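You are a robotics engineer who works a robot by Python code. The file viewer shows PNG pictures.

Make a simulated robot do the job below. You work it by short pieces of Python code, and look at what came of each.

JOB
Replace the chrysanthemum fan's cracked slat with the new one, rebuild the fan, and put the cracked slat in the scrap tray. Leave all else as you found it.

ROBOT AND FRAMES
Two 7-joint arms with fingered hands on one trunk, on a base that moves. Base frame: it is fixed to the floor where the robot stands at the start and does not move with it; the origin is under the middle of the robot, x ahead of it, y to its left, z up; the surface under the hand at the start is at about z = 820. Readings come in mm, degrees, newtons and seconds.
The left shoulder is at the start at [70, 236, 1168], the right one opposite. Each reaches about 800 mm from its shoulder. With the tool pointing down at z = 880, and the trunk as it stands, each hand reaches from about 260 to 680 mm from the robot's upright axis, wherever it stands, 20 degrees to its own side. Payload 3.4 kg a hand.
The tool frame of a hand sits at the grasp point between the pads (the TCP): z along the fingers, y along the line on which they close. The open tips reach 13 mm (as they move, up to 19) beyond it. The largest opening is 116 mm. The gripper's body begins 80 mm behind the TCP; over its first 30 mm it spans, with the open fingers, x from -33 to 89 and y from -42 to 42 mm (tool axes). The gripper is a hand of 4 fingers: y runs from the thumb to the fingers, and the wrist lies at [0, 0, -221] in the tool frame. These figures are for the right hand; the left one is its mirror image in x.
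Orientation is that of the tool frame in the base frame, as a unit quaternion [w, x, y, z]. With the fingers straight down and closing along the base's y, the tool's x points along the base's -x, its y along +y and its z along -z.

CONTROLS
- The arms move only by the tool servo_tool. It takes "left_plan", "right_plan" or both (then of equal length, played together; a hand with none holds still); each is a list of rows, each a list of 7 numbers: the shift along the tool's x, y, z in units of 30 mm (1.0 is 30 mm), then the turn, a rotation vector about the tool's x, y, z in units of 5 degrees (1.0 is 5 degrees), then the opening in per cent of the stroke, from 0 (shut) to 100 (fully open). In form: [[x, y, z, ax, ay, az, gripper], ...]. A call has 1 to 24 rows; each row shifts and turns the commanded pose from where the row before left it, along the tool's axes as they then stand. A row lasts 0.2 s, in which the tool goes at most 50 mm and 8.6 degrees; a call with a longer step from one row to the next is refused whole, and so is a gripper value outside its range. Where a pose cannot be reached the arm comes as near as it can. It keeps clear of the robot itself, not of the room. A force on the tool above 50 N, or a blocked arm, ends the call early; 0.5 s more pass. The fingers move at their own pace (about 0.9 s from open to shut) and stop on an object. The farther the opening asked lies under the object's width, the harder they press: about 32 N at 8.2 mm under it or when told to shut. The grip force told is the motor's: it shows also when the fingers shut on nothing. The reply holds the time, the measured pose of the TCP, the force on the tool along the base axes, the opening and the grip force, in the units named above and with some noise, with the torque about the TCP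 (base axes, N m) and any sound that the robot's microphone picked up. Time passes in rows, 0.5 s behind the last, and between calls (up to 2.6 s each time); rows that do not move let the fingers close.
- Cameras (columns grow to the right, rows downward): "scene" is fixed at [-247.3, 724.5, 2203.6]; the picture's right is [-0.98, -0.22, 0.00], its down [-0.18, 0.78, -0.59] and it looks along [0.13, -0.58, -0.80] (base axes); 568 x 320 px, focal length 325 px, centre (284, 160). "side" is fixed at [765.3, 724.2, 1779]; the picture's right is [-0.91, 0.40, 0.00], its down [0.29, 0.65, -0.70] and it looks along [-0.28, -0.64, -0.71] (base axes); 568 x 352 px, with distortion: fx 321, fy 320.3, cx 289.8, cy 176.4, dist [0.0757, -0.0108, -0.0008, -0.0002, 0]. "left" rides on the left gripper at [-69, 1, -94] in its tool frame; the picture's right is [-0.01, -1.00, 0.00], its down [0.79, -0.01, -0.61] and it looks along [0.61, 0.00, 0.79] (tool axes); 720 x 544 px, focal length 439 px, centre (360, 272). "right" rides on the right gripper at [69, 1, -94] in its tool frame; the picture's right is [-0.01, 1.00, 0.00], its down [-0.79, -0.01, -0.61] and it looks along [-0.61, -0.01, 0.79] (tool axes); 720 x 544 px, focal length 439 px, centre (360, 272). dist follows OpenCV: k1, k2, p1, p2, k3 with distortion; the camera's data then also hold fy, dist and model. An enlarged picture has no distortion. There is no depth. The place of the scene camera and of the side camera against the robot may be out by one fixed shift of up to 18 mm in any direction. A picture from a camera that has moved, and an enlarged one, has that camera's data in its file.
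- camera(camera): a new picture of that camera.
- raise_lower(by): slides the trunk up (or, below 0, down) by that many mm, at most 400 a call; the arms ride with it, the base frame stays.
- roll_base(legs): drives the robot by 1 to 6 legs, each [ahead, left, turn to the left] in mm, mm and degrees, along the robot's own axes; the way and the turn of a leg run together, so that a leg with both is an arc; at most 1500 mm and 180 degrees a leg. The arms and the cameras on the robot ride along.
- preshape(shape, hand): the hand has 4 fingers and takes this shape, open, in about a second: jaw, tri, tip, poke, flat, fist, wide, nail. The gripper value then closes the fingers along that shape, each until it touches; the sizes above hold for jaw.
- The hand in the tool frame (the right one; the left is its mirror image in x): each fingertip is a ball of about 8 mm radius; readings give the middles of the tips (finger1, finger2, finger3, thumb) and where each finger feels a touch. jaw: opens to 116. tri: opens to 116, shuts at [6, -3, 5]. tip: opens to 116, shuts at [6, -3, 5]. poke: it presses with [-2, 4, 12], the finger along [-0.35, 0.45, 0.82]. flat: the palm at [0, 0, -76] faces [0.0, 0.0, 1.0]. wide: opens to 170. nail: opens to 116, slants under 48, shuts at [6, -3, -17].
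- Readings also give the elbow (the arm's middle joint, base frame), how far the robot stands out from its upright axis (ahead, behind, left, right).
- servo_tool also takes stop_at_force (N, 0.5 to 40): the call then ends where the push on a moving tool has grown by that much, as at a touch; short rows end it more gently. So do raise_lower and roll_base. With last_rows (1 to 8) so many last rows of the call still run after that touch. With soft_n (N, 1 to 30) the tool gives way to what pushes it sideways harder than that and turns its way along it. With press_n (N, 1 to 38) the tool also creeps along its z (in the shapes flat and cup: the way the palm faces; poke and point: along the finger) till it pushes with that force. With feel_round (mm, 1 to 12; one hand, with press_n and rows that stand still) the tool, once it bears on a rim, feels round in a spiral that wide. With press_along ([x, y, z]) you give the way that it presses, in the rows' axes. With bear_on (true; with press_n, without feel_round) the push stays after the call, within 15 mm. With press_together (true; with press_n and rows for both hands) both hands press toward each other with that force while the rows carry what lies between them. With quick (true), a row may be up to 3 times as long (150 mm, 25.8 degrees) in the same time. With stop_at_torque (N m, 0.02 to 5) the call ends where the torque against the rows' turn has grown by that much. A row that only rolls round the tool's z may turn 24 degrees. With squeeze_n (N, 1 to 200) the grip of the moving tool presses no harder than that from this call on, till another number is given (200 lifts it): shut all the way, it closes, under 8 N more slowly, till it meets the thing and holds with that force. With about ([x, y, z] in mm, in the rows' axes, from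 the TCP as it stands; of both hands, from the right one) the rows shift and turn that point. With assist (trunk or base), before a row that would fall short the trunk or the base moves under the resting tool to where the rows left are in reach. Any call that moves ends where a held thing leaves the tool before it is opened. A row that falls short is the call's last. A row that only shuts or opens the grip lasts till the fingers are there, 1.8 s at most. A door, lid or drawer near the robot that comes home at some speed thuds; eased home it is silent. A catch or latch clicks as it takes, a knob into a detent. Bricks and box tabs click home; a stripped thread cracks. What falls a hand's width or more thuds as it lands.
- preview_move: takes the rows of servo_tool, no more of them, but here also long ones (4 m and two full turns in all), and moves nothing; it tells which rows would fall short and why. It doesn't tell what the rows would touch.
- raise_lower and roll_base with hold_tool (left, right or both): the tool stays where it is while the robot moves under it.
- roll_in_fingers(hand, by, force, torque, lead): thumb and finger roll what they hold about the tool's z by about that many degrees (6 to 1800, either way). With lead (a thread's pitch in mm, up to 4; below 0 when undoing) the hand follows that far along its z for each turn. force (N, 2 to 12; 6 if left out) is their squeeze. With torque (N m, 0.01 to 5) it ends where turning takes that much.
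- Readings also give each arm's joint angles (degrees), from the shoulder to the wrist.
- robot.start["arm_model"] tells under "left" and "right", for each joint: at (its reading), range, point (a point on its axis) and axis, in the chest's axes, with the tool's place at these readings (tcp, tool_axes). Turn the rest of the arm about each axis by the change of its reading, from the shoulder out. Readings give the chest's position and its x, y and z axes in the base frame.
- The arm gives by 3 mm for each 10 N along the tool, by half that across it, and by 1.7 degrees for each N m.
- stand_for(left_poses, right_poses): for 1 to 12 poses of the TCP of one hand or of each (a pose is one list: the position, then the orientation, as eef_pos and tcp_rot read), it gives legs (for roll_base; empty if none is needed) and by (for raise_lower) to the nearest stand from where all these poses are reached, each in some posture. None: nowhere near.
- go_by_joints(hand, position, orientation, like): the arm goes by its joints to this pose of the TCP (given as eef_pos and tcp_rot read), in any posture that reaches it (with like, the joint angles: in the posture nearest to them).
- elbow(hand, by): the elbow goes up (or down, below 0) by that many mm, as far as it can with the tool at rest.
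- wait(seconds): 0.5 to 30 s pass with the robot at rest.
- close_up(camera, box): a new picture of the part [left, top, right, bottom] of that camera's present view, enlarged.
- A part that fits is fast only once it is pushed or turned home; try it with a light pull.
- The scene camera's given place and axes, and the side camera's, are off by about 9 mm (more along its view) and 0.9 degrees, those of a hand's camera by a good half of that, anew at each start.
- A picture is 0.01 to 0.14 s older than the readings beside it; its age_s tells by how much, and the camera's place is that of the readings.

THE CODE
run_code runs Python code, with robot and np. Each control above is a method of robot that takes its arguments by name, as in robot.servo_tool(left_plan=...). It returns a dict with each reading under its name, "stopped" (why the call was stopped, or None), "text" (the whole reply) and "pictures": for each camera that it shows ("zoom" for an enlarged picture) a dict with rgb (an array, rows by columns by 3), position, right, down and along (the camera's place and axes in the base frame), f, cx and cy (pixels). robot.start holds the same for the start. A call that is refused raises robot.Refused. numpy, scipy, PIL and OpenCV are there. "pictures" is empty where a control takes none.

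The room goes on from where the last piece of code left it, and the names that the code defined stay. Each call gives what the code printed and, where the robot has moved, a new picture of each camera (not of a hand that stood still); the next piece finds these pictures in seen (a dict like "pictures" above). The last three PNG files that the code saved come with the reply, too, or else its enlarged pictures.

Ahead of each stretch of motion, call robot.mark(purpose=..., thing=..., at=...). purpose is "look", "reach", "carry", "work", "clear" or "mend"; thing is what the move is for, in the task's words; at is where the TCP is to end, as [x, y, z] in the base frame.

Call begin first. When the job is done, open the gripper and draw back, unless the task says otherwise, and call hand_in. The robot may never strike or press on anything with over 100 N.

Request:
begin()

```text
The code runs in /workdir/runs/start0.
t: 0.0
left_eef_pos: [487.7, 293.7, 1118.6]
left_tcp_rot: [0.0, -0.001, 1.0, 0.0]
left_wrist_force: [0.5, -0.6, -0.3]
left_wrist_torque: [0.0, -0.01, 0.0]
left_grip_width: 115.7
left_grasp_force: 0.0
left_shape: jaw
left_fingertips: [[-18.8, 66.4, 5.3], [19.0, 65.7, 4.8], [18.9, -65.5, 5.3], [-19.0, -66.6, 4.0]]
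left_joint angles: [100.1, 53.2, -72.7, 88.9, 96.1, -115.3, 128.1]
left_elbow: [251.9, 438.0, 1208.5]
right_eef_pos: [558.3, -115.0, 1063.5]
right_tcp_rot: [0.0, 0.0, 1.0, 0.001]
right_wrist_force: [0.4, 0.8, 0.0]
right_wrist_torque: [0.0, -0.03, -0.01]
right_grip_width: 115.9
right_grasp_force: 0.0
right_shape: jaw
right_fingertips: [[19.5, 66.0, 5.2], [-19.5, 65.7, 5.1], [-18.3, -65.4, 4.9], [18.4, -65.5, 5.8]]
right_joint angles: [91.8, 19.9, -69.7, 67.4, -96.8, 109.8, 136.5]
right_elbow: [335.6, -307.4, 1184.7]
trunk travel left (down, up): [-675.0, 265.0]
robot x, y, heading: [1.8, 1.6, -0.1]
stands out: [608.0, 263.0, 510.0, 379.0]
chest position: [4.5, 1.0, 1167.5]
chest axes: [[1.0, 0.0, -0.0033], [0.0, 1.0, -0.0007], [0.0033, 0.0007, 1.0]]
at 0 s; pictures: scene, right, left, side
```

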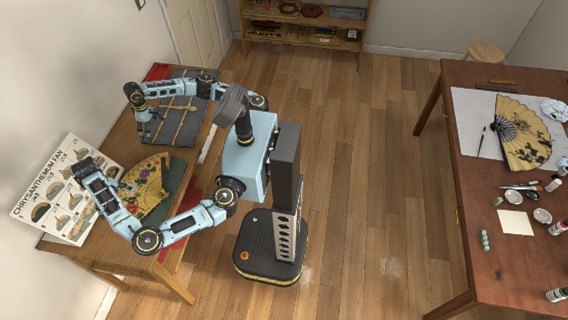

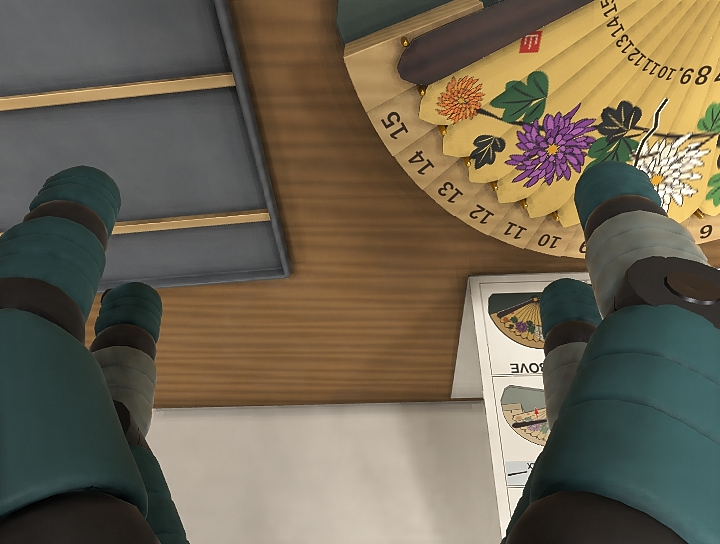

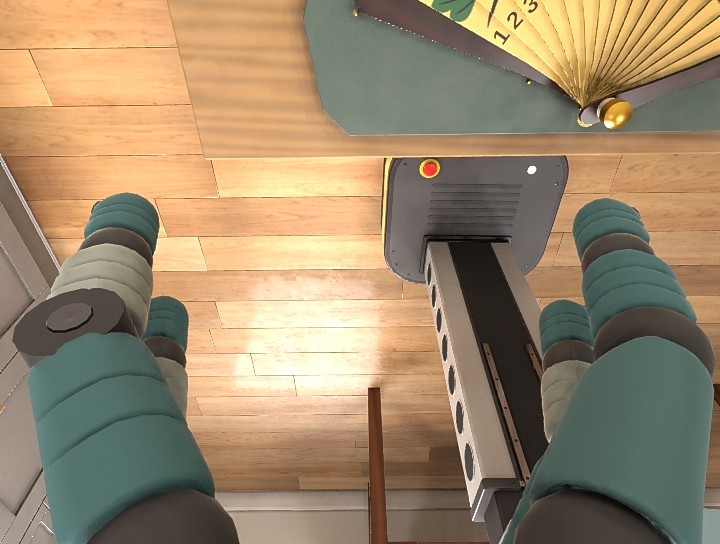

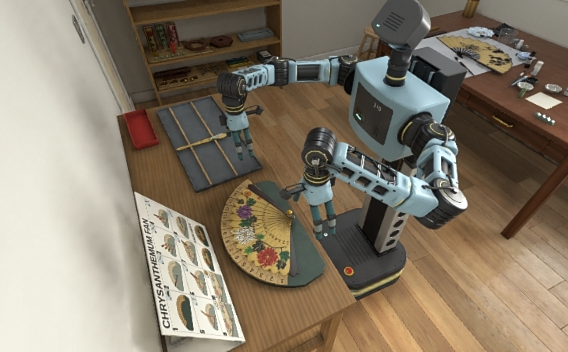

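```python
from PIL import Image
import os
print(os.getcwd())
def save(p,name,scale=1):
    im=Image.fromarray(np.asarray(p['rgb']).astype(np.uint8))
    if scale!=1: im=im.resize((int(im.width*scale),int(im.height*scale)),Image.LANCZOS)
    im.save(name); return im.size
def cu(cam,box,name):
    r=robot.close_up(camera=cam,box=box); p=r['pictures']['zoom']; print(name,save(p,name)); return p
z1=cu('side',[125,185,255,352],'a.png')
z2=cu('scene',[0,125,130,255],'b.png')
z3=cu('side',[205,165,345,300],'c.png')
print({k:v for k,v in z1.items() if k!='rgb'})
print(robot.start.keys())
```

```text
/workdir/runs/start0
a.png (568, 351)
b.png (568, 320)
c.png (568, 351)
{'position': array([ 765.3,  724.2, 1779. ]), 'right': array([-0.9144,  0.4048,  0.    ]), 'down': array([ 0.2888,  0.6524, -0.7008]), 'along': array([-0.2836, -0.6408, -0.7134]), 'f': 687.3, 'cx': 493.6, 'cy': -18.4, 'age_s': 0.055}
dict_keys(['stopped', 'text', 't', 'left_eef_pos', 'left_tcp_rot', 'left_wrist_force', 'left_wrist_torque', 'left_grip_width', 'left_grasp_force', 'left_shape', 'left_fingertips', 'left_joint angles', 'left_elbow', 'right_eef_pos', 'right_tcp_rot', 'right_wrist_force', 'right_wrist_torque', 'right_grip_width', 'right_grasp_force', 'right_shape', 'right_fingertips', 'right_joint angles', 'right_elbow', 'trunk travel left (down, up)', 'robot x, y, heading', 'stands out', 'chest position', 'chest axes', 'pictures', 'arm_model'])
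at 0 s; pictures: a.png, b.png, c.png
```

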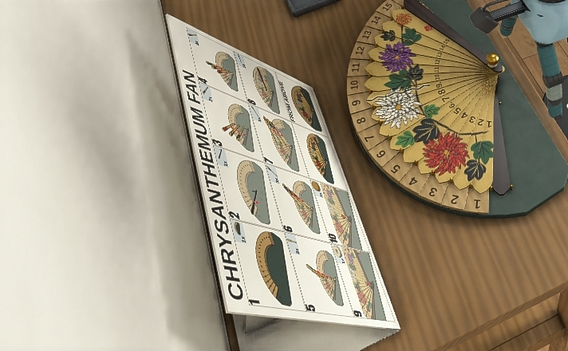

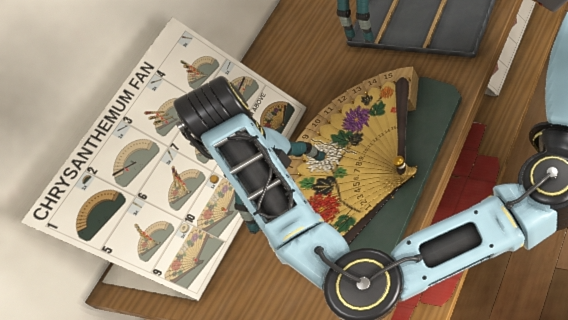

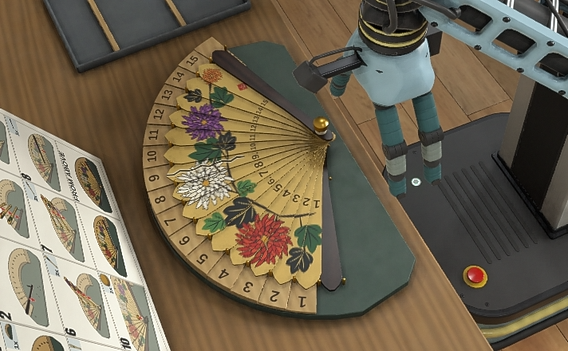

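```python
import cv2
def cu2(cam,box,name,scale=2,rot=0):
    r=robot.close_up(camera=cam,box=box); p=r['pictures']['zoom']
    im=Image.fromarray(np.asarray(p['rgb']).astype(np.uint8))
    im=im.resize((int(im.width*scale),int(im.height*scale)),Image.LANCZOS)
    if rot: im=im.rotate(rot,expand=True,resample=Image.BICUBIC)
    im.save(name); return p
z1=cu2('side',[135,200,230,259],'a.png',2,-90)
z2=cu2('side',[140,245,235,304],'b.png',2,-90)
z3=cu2('side',[150,285,245,344],'c.png',2,-90)
```

```text
at 0 s; pictures: a.png, b.png, c.png
```

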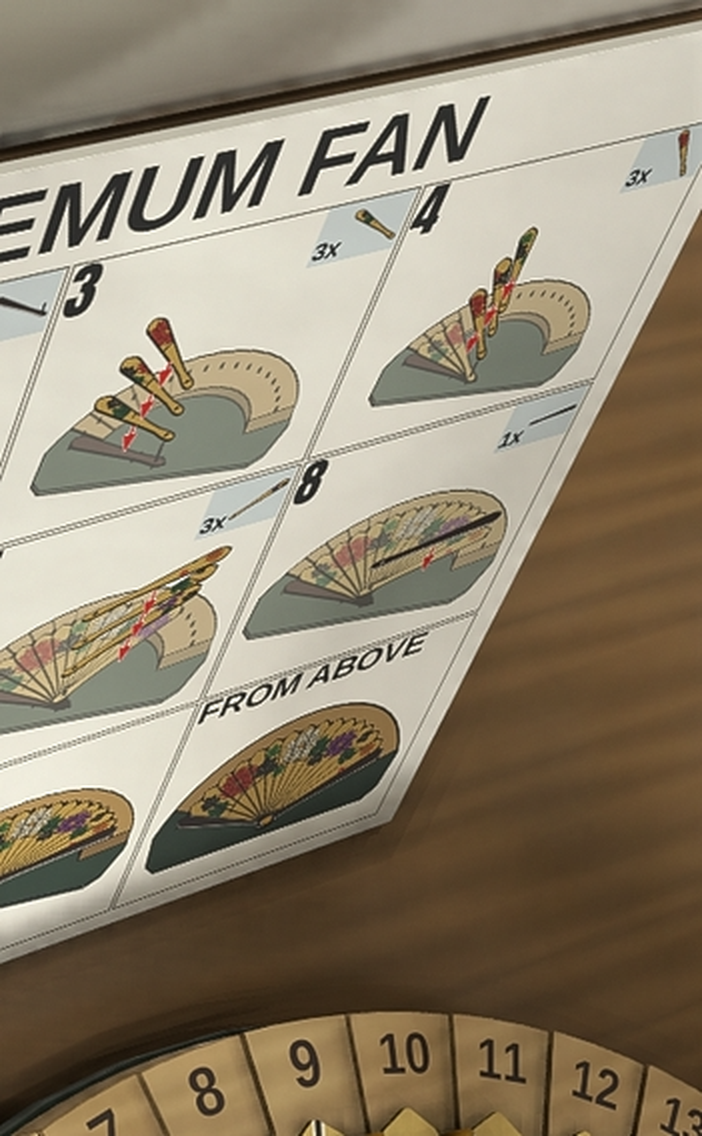

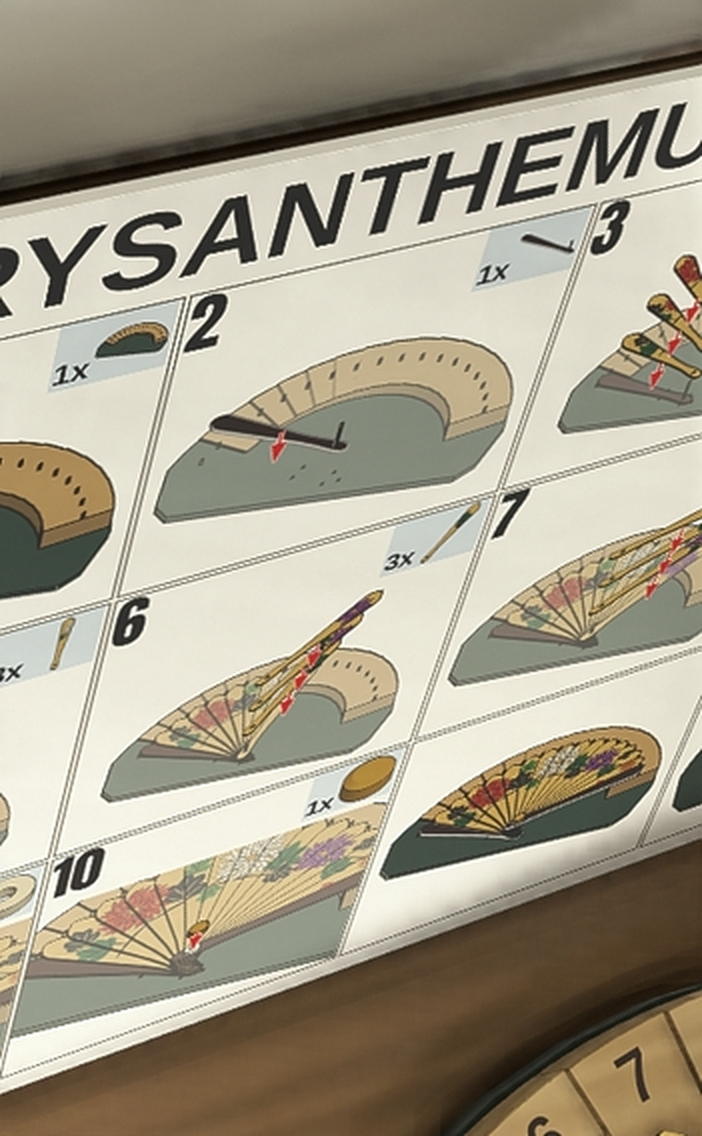

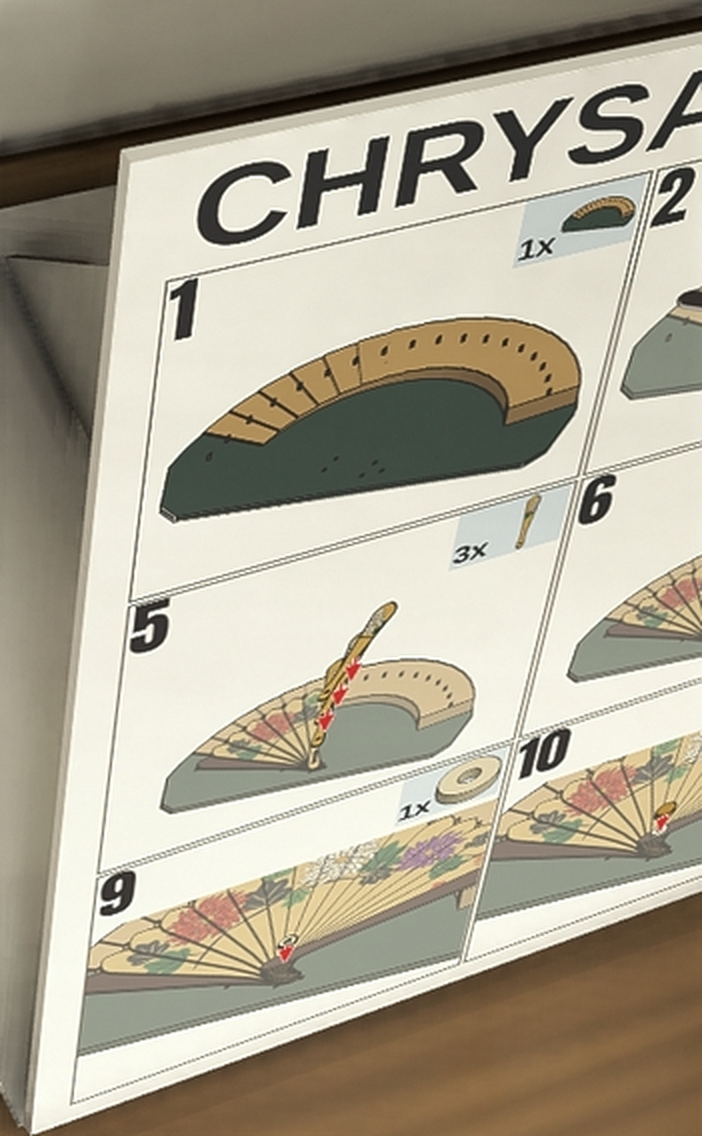

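```python
z1=cu2('side',[215,175,330,290],'a.png',2.5)
z2=cu2('side',[115,90,275,195],'b.png',2.5)
z3=cu2('right',[380,0,720,260],'c.png',2)
```

```text
at 0 s; pictures: a.png, b.png, c.png
```

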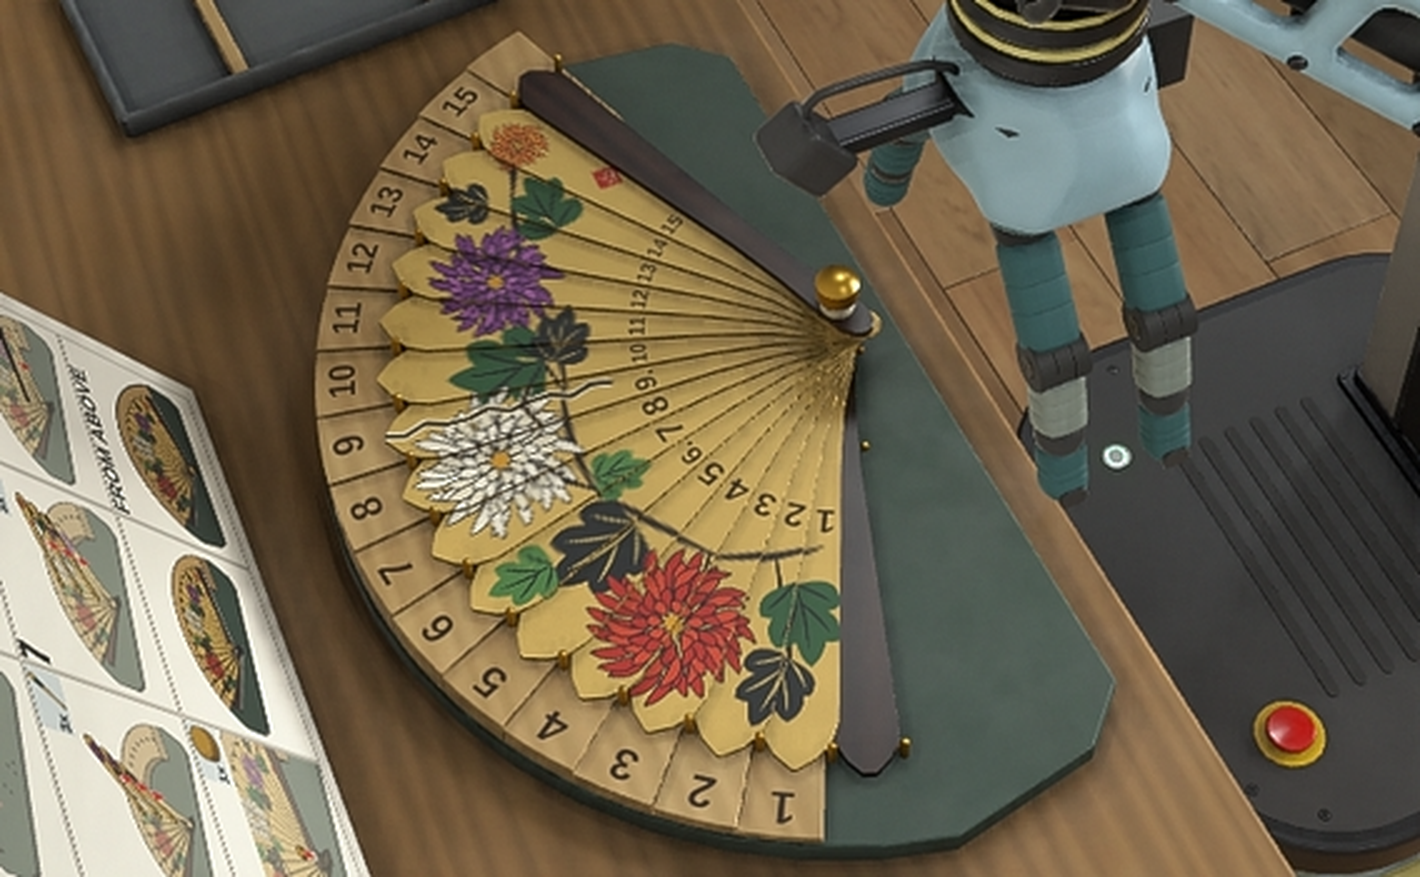

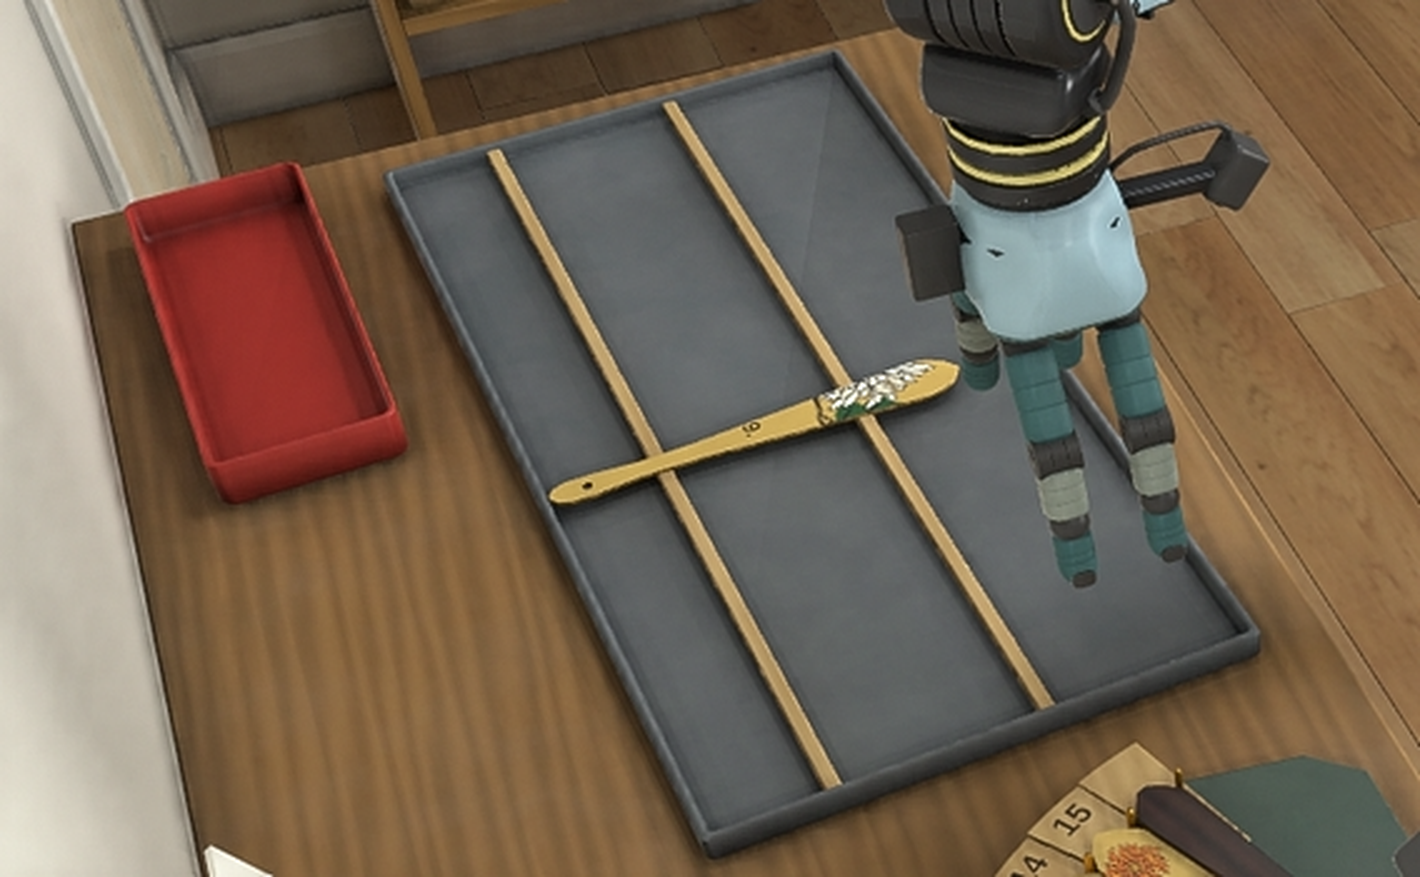

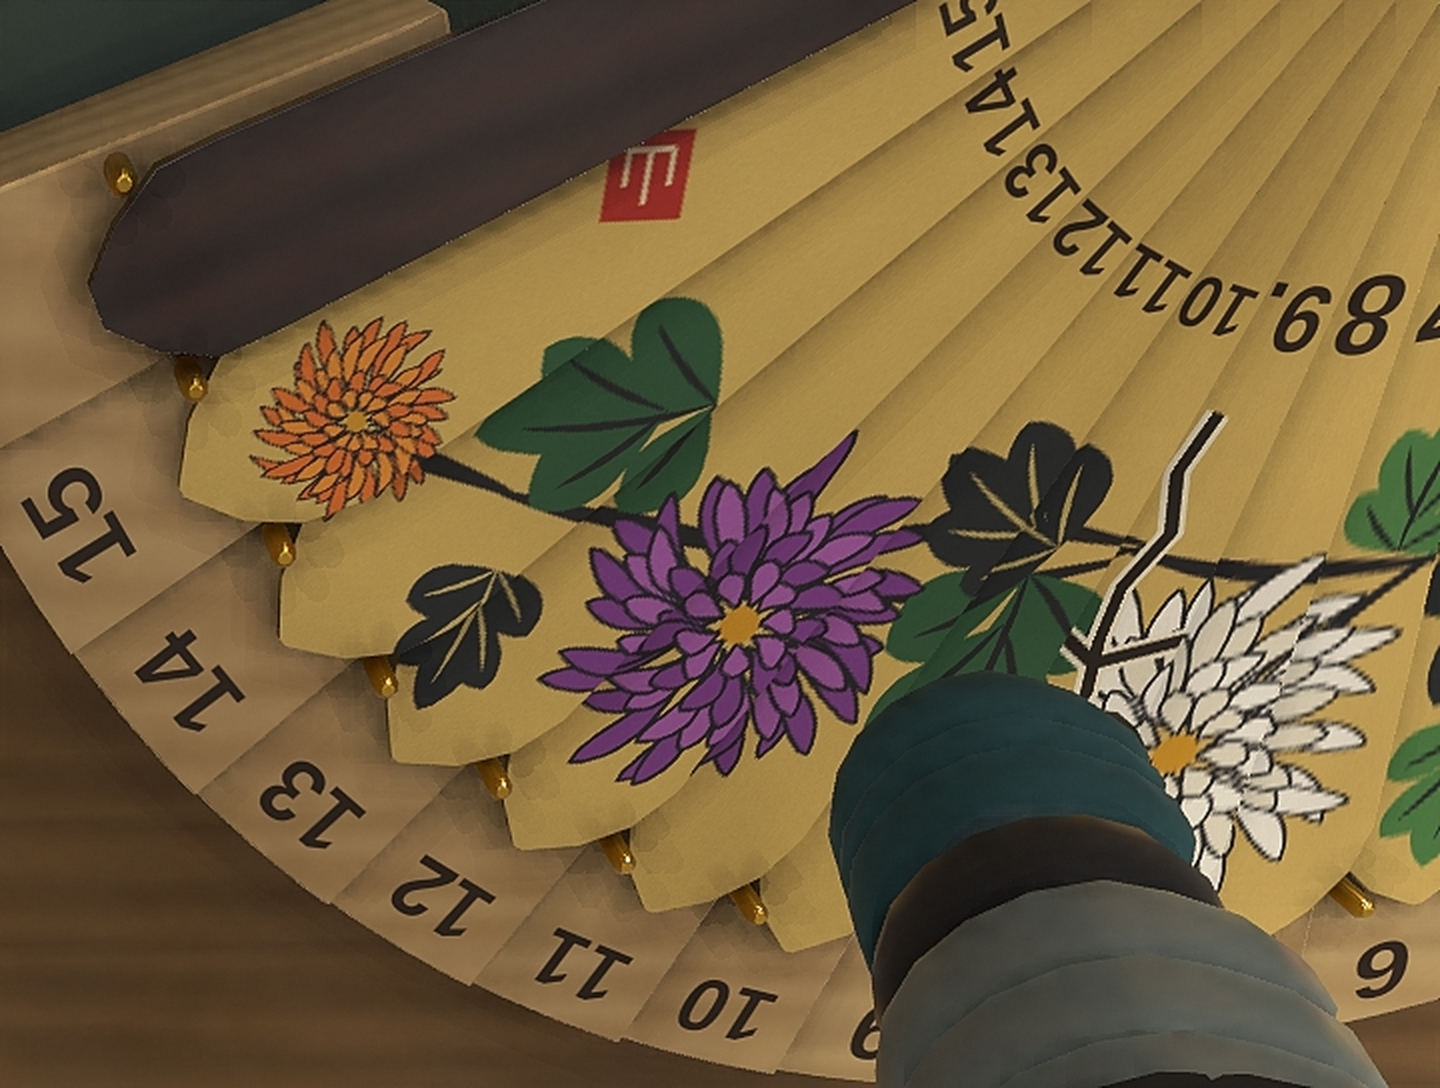

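```python
z1=cu2('left',[545,55,665,145],'a.png',1.6)
z2=cu2('side',[270,195,310,230],'b.png',2)
z3=cu2('scene',[140,175,190,210],'c.png',2)
```

```text
at 0 s; pictures: a.png, b.png, c.png
```

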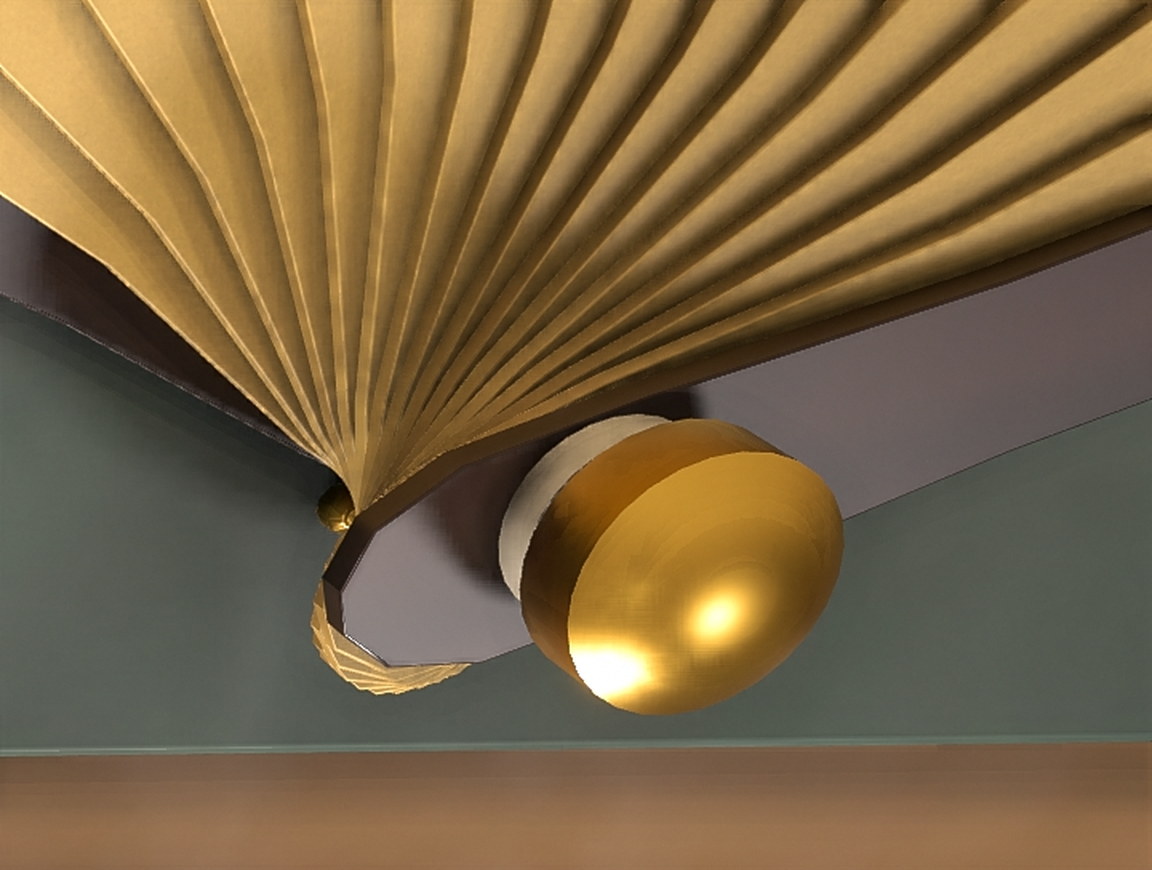

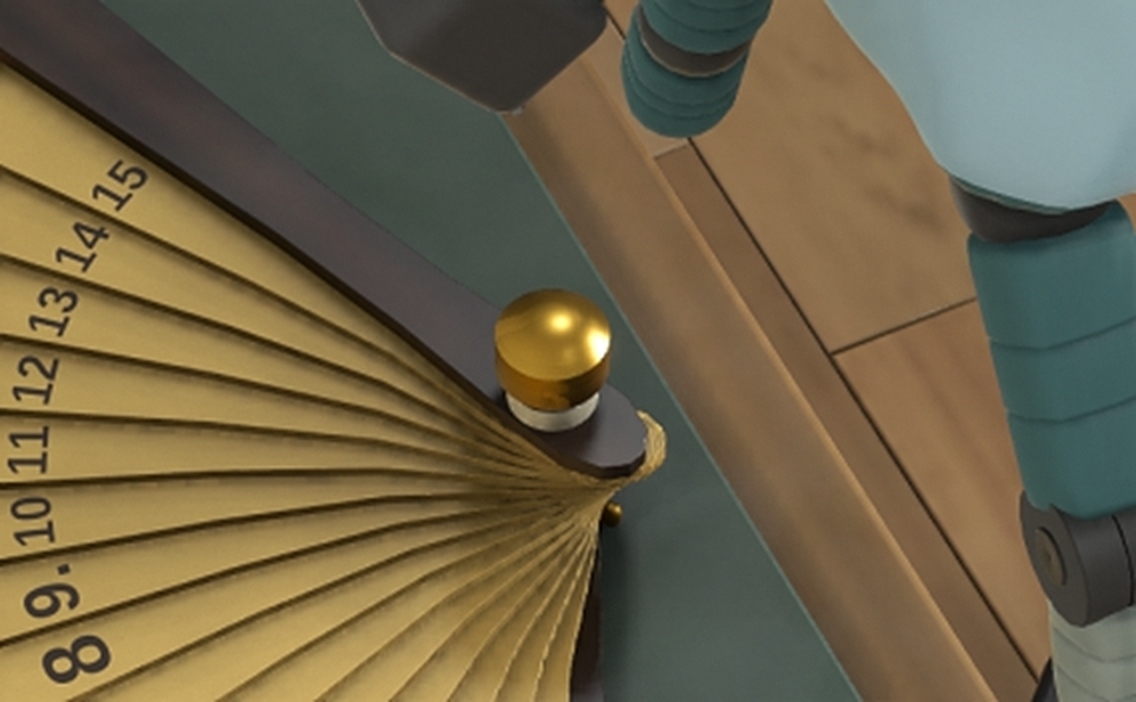

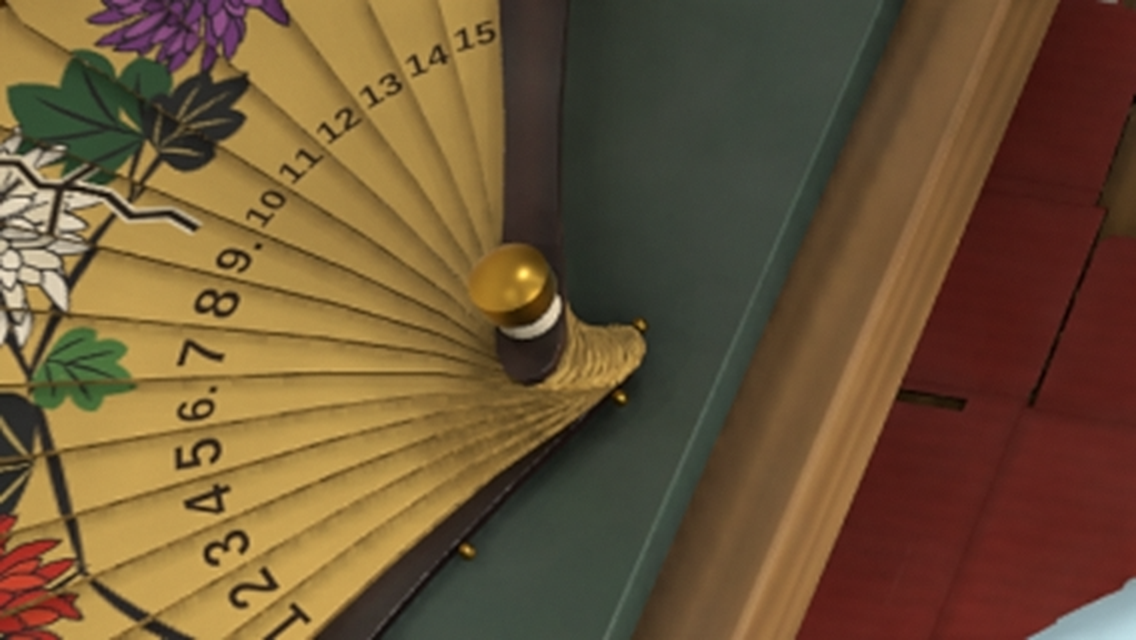

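```python
from scipy.spatial.transform import Rotation as Rot
from scipy.optimize import least_squares
import pickle, json
from PIL import ImageDraw
np.set_printoptions(precision=2,suppress=True,linewidth=160)
def q2R(q): return Rot.from_quat([q[1],q[2],q[3],q[0]]).as_matrix()
def R2q(R):
    q=Rot.from_matrix(R).as_quat(); return [q[3],q[0],q[1],q[2]]
def camR(p): return np.array([p['right'],p['down'],p['along']],float)
def ray(p,u,v):
    d=np.array([(u-p['cx'])/p['f'],(v-p['cy'])/p.get('fy',p['f']),1.0])
    d=camR(p).T@d; return np.array(p['position'],float),d/np.linalg.norm(d)
def proj(p,X):
    X=np.atleast_2d(X); c=(X-np.array(p['position']))@camR(p).T
    return np.c_[p['cx']+p['f']*c[:,0]/c[:,2],p['cy']+p.get('fy',p['f'])*c[:,1]/c[:,2]]
def onz(p,u,v,z):
    o,d=ray(p,u,v); return o+d*(z-o[2])/d[2]
def tri(obs):
    A=np.zeros((3,3));b=np.zeros(3)
    rs=[ray(*o) for o in obs]
    for o,d in rs:
        M=np.eye(3)-np.outer(d,d);A+=M;b+=M@o
    X=np.linalg.solve(A,b)
    return X,[np.linalg.norm(np.cross(X-o,d)) for o,d in rs]
def mosaic(cam,box,k):
    # undistorted picture of box at k-times scale, built of enlarged tiles
    l,t,r,b=box
    W,H={'side':(568,352),'scene':(568,320),'left':(720,544),'right':(720,544)}[cam]
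    tw,th=W/k,H/k
    tiles=[]
    nx=max(1,int(np.ceil((r-l)/(tw*0.85))));ny=max(1,int(np.ceil((b-t)/(th*0.85))))
    for y0 in (np.linspace(t,b-th,ny) if ny>1 else [t]):
        for x0 in (np.linspace(l,r-tw,nx) if nx>1 else [l]):
            tiles.append(robot.close_up(camera=cam,box=[float(x0),float(y0),float(x0+tw),float(y0+th)])['pictures']['zoom'])
    f=tiles[0]['f']
    ext=np.array([[-p['cx']*f/p['f'],-p['cy']*f/p['f'],(p['rgb'].shape[1]-p['cx'])*f/p['f'],(p['rgb'].shape[0]-p['cy'])*f/p['f']] for p in tiles])
    x0,y0=np.floor(ext[:,0].min()),np.floor(ext[:,1].min());x1,y1=ext[:,2].max(),ext[:,3].max()
    Wo,Ho=int(x1-x0),int(y1-y0)
    acc=np.zeros((Ho,Wo,3),np.float32);ws=np.zeros((Ho,Wo),np.float32)
    for p in tiles:
        s=f/p['f'];M=np.array([[s,0,(0.5-p['cx'])*s-x0-0.5],[0,s,(0.5-p['cy'])*s-y0-0.5]])
        h,w=p['rgb'].shape[:2]
        wt=np.minimum.outer(np.minimum(np.arange(h),np.arange(h)[::-1]),np.minimum(np.arange(w),np.arange(w)[::-1])).astype(np.float32)
        wi=cv2.warpAffine(wt,M,(Wo,Ho));acc+=cv2.warpAffine(np.asarray(p['rgb']).astype(np.float32),M,(Wo,Ho),flags=cv2.INTER_CUBIC,borderMode=cv2.BORDER_REPLICATE)*wi[...,None];ws+=wi
    out=dict(tiles[0]);out['rgb']=np.clip(acc/np.maximum(ws,1e-6)[...,None],0,255).astype(np.uint8);out['cx']=-x0;out['cy']=-y0;out['f']=f
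    return out
S0=mosaic('side',[115,90,335,295],6)
C0=mosaic('scene',[95,55,230,235],6)
save(S0,'a.png');save(C0,'b.png')
print(S0['rgb'].shape,C0['rgb'].shape,S0['f'],C0['f'])
for c in ['left','right','scene','side']: print(c,{k:v for k,v in robot.start['pictures'][c].items() if k!='rgb'})
print(robot.start['arm_model'])
```

```text
(1224, 1308, 3) (1080, 810, 3) 1924.7 1949.2
left {'position': array([ 557.9,  294.4, 1212.5]), 'right': array([ 0.01, -1.  ,  0.  ]), 'down': array([-0.79, -0.01,  0.61]), 'along': array([-0.61, -0.01, -0.79]), 'f': 438.6, 'cx': 360.0, 'cy': 272.0, 'age_s': 0.045}
right {'position': array([ 487.9, -113.8, 1157.2]), 'right': array([ 0.01,  1.  , -0.  ]), 'down': array([ 0.8 , -0.01,  0.61]), 'along': array([ 0.61, -0.01, -0.8 ]), 'f': 438.6, 'cx': 360.0, 'cy': 272.0, 'age_s': 0.046}
scene {'position': array([-247.3,  724.5, 2203.6]), 'right': array([-0.98, -0.22,  0.  ]), 'down': array([-0.18,  0.78, -0.59]), 'along': array([ 0.13, -0.58, -0.8 ]), 'f': 325.0, 'cx': 284.0, 'cy': 160.0, 'age_s': 0.076}
side {'position': array([ 765.3,  724.2, 1779. ]), 'right': array([-0.91,  0.4 ,  0.  ]), 'down': array([ 0.29,  0.65, -0.7 ]), 'along': array([-0.28, -0.64, -0.71]), 'f': 321.0, 'cx': 289.8, 'cy': 176.4, 'fy': 320.3, 'dist': array([ 0.08, -0.01, -0.  , -0.  ,  0.  ]), 'model': 'radial', 'age_s': 0.055}
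{'left': {'at': [100.06, 53.19, -72.72, 88.93, 96.11, -115.26, 128.11], 'range': [[-66.0, 170.0], [-23.0, 147.0], [-147.0, 147.0], [2.0, 144.0], [-164.0, 164.0], [-115.0, 115.0], [-172.0, 172.0]], 'point': [[66.1, 168.3, 0.4], [66.1, 235.2, 0.5], [114.5, 300.9, 9.3], [247.5, 437.8, 42.1], [333.0, 406.9, 86.7], [479.6, 291.8, 175.3], [479.8, 291.9, 120.3]], 'axis': [[0.0, -1.0, -0.0007], [-0.1779, -0.0007, 0.984], [-0.5896, -0.8005, -0.1072], [0.4039, -0.1773, -0.8975], [-0.7103, 0.5575, -0.4298], [-0.6162, -0.7876, -0.0031], [-0.0046, -0.0004, 1.0]], 'slides': [False, False, False, False, False, False, False], 'tcp': [480.6, 291.9, -46.1], 'tool_axes': [[-1.0, -0.0012, -0.0046], [-0.0012, 1.0, 0.0004], [0.0046, 0.0004, -1.0]]}, 'right': {'at': [91.76, 19.93, -69.74, 67.36, -96.83, 109.77, 136.55], 'range': [[-66.0, 170.0], [-23.0, 147.0], [-147.0, 147.0], [2.0, 144.0], [-164.0, 164.0], [-115.0, 115.0], [-172.0, 172.0]], 'point': [[66.2, -170.0, 0.2], [66.2, -236.9, 0.1], [143.2, -264.9, 2.7], [331.9, -304.9, 19.1], [416.1, -257.4, 49.2], [549.4, -116.5, 119.8], [549.7, -116.5, 64.8]], 'axis': [[0.0, -1.0, -0.0007], [0.034, 0.0007, -0.9994], [0.9395, -0.341, 0.0317], [-0.1499, -0.3262, 0.9334], [0.6458, 0.6825, 0.3422], [-0.7255, 0.6882, -0.0034], [0.0054, 0.0007, -1.0]], 'slides': [False, False, False, False, False, False, False], 'tcp': [550.6, -116.4, -101.6], 'tool_axes': [[-1.0, 0.0006, -0.0054], [0.0006, 1.0, 0.0007], [0.0054, 0.0007, -1.0]]}}
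at 0 s; pictures: a.png, b.png
```

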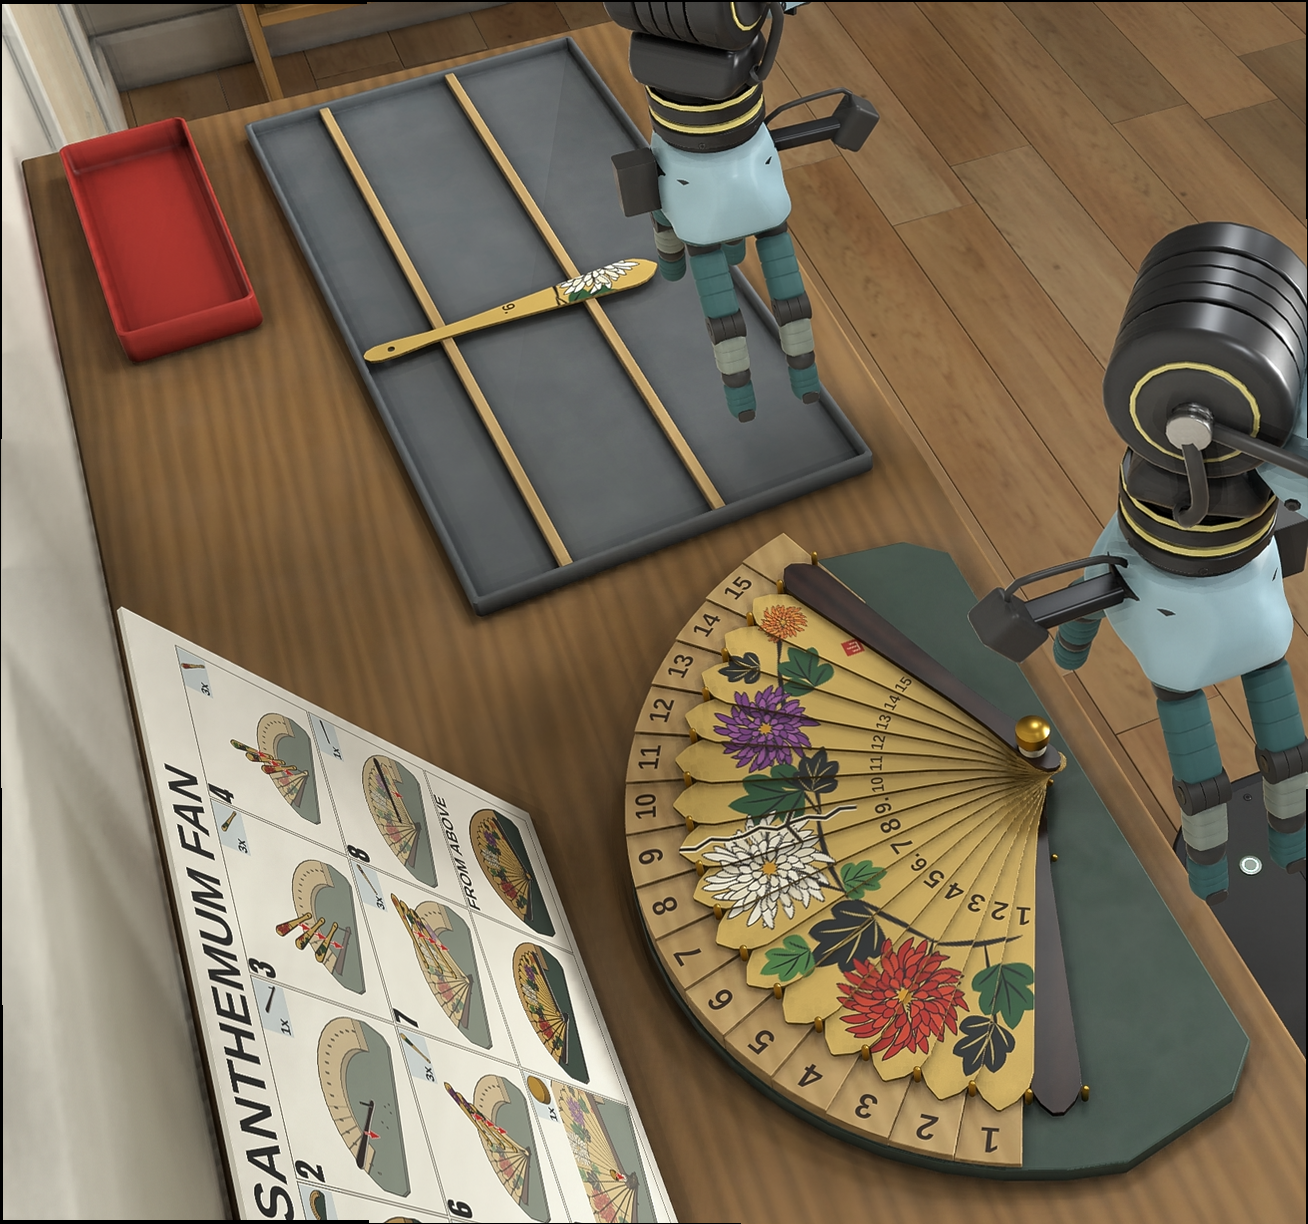

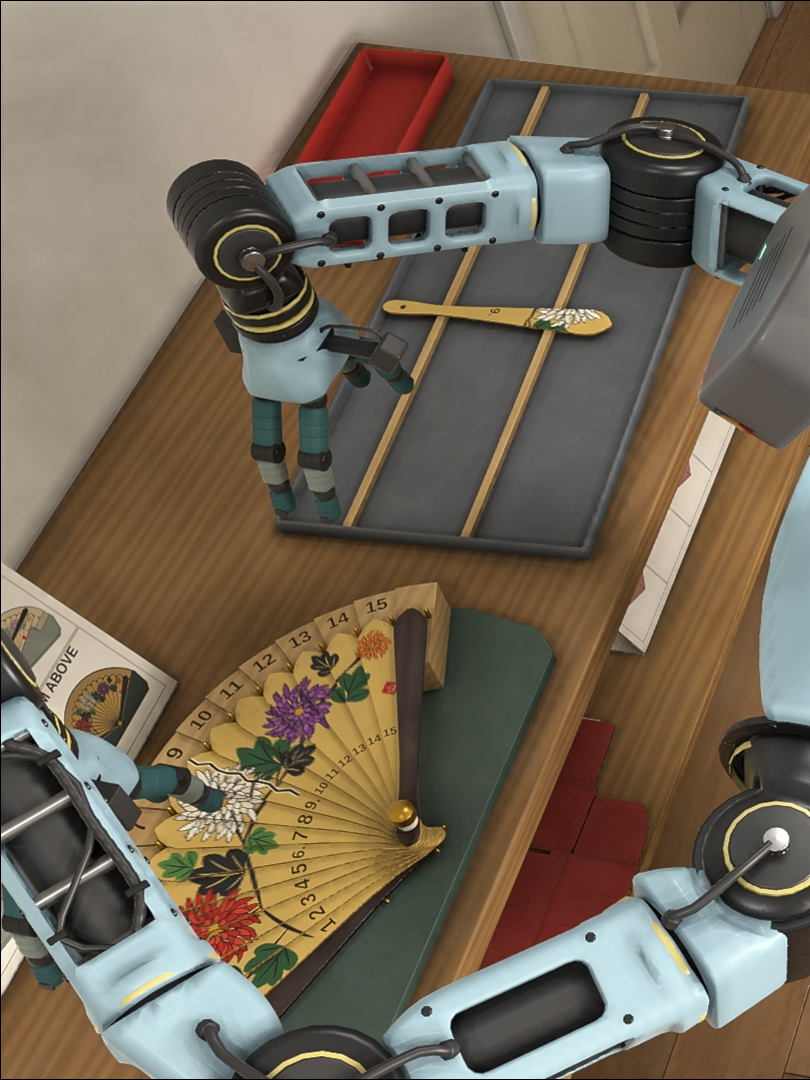

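```python
R0=mosaic('right',[0,0,720,420],2)
L0=mosaic('left',[280,0,720,200],3)
save(R0,'a.png');save(L0,'b.png')
def crop(p,box,k,name,pts=None,grid=None):
    l,t,r,b=[int(round(v)) for v in box]
    im=Image.fromarray(np.asarray(p['rgb']).astype(np.uint8)).crop((l,t,r,b)).resize((int((r-l)*k),int((b-t)*k)),Image.BICUBIC)
    d=ImageDraw.Draw(im)
    if grid:
        for x in range((l//grid+1)*grid,r,grid):
            d.line([((x-l)*k,0),((x-l)*k,8)],fill=(0,255,255));d.text(((x-l)*k+2,8),str(x),fill=(0,255,255))
        for y in range((t//grid+1)*grid,b,grid):
            d.line([(0,(y-t)*k),(8,(y-t)*k)],fill=(0,255,255));d.text((10,(y-t)*k-5),str(y),fill=(0,255,255))
    if pts is not None:
        for u,v in np.atleast_2d(pts):
            x,y=(u-l)*k,(v-t)*k
            d.ellipse([x-1.5,y-1.5,x+1.5,y+1.5],fill=(0,255,255))
    if name: im.save(name)
    return im
crop(C0,[130,570,570,1030],3,'c.png')
print(R0['f'],R0['cx'],R0['cy'],L0['f'],L0['cx'],L0['cy'])
```

```text
877.1 720.0 544.0 1315.7 240.0 816.0
at 0 s; pictures: a.png, b.png, c.png
```

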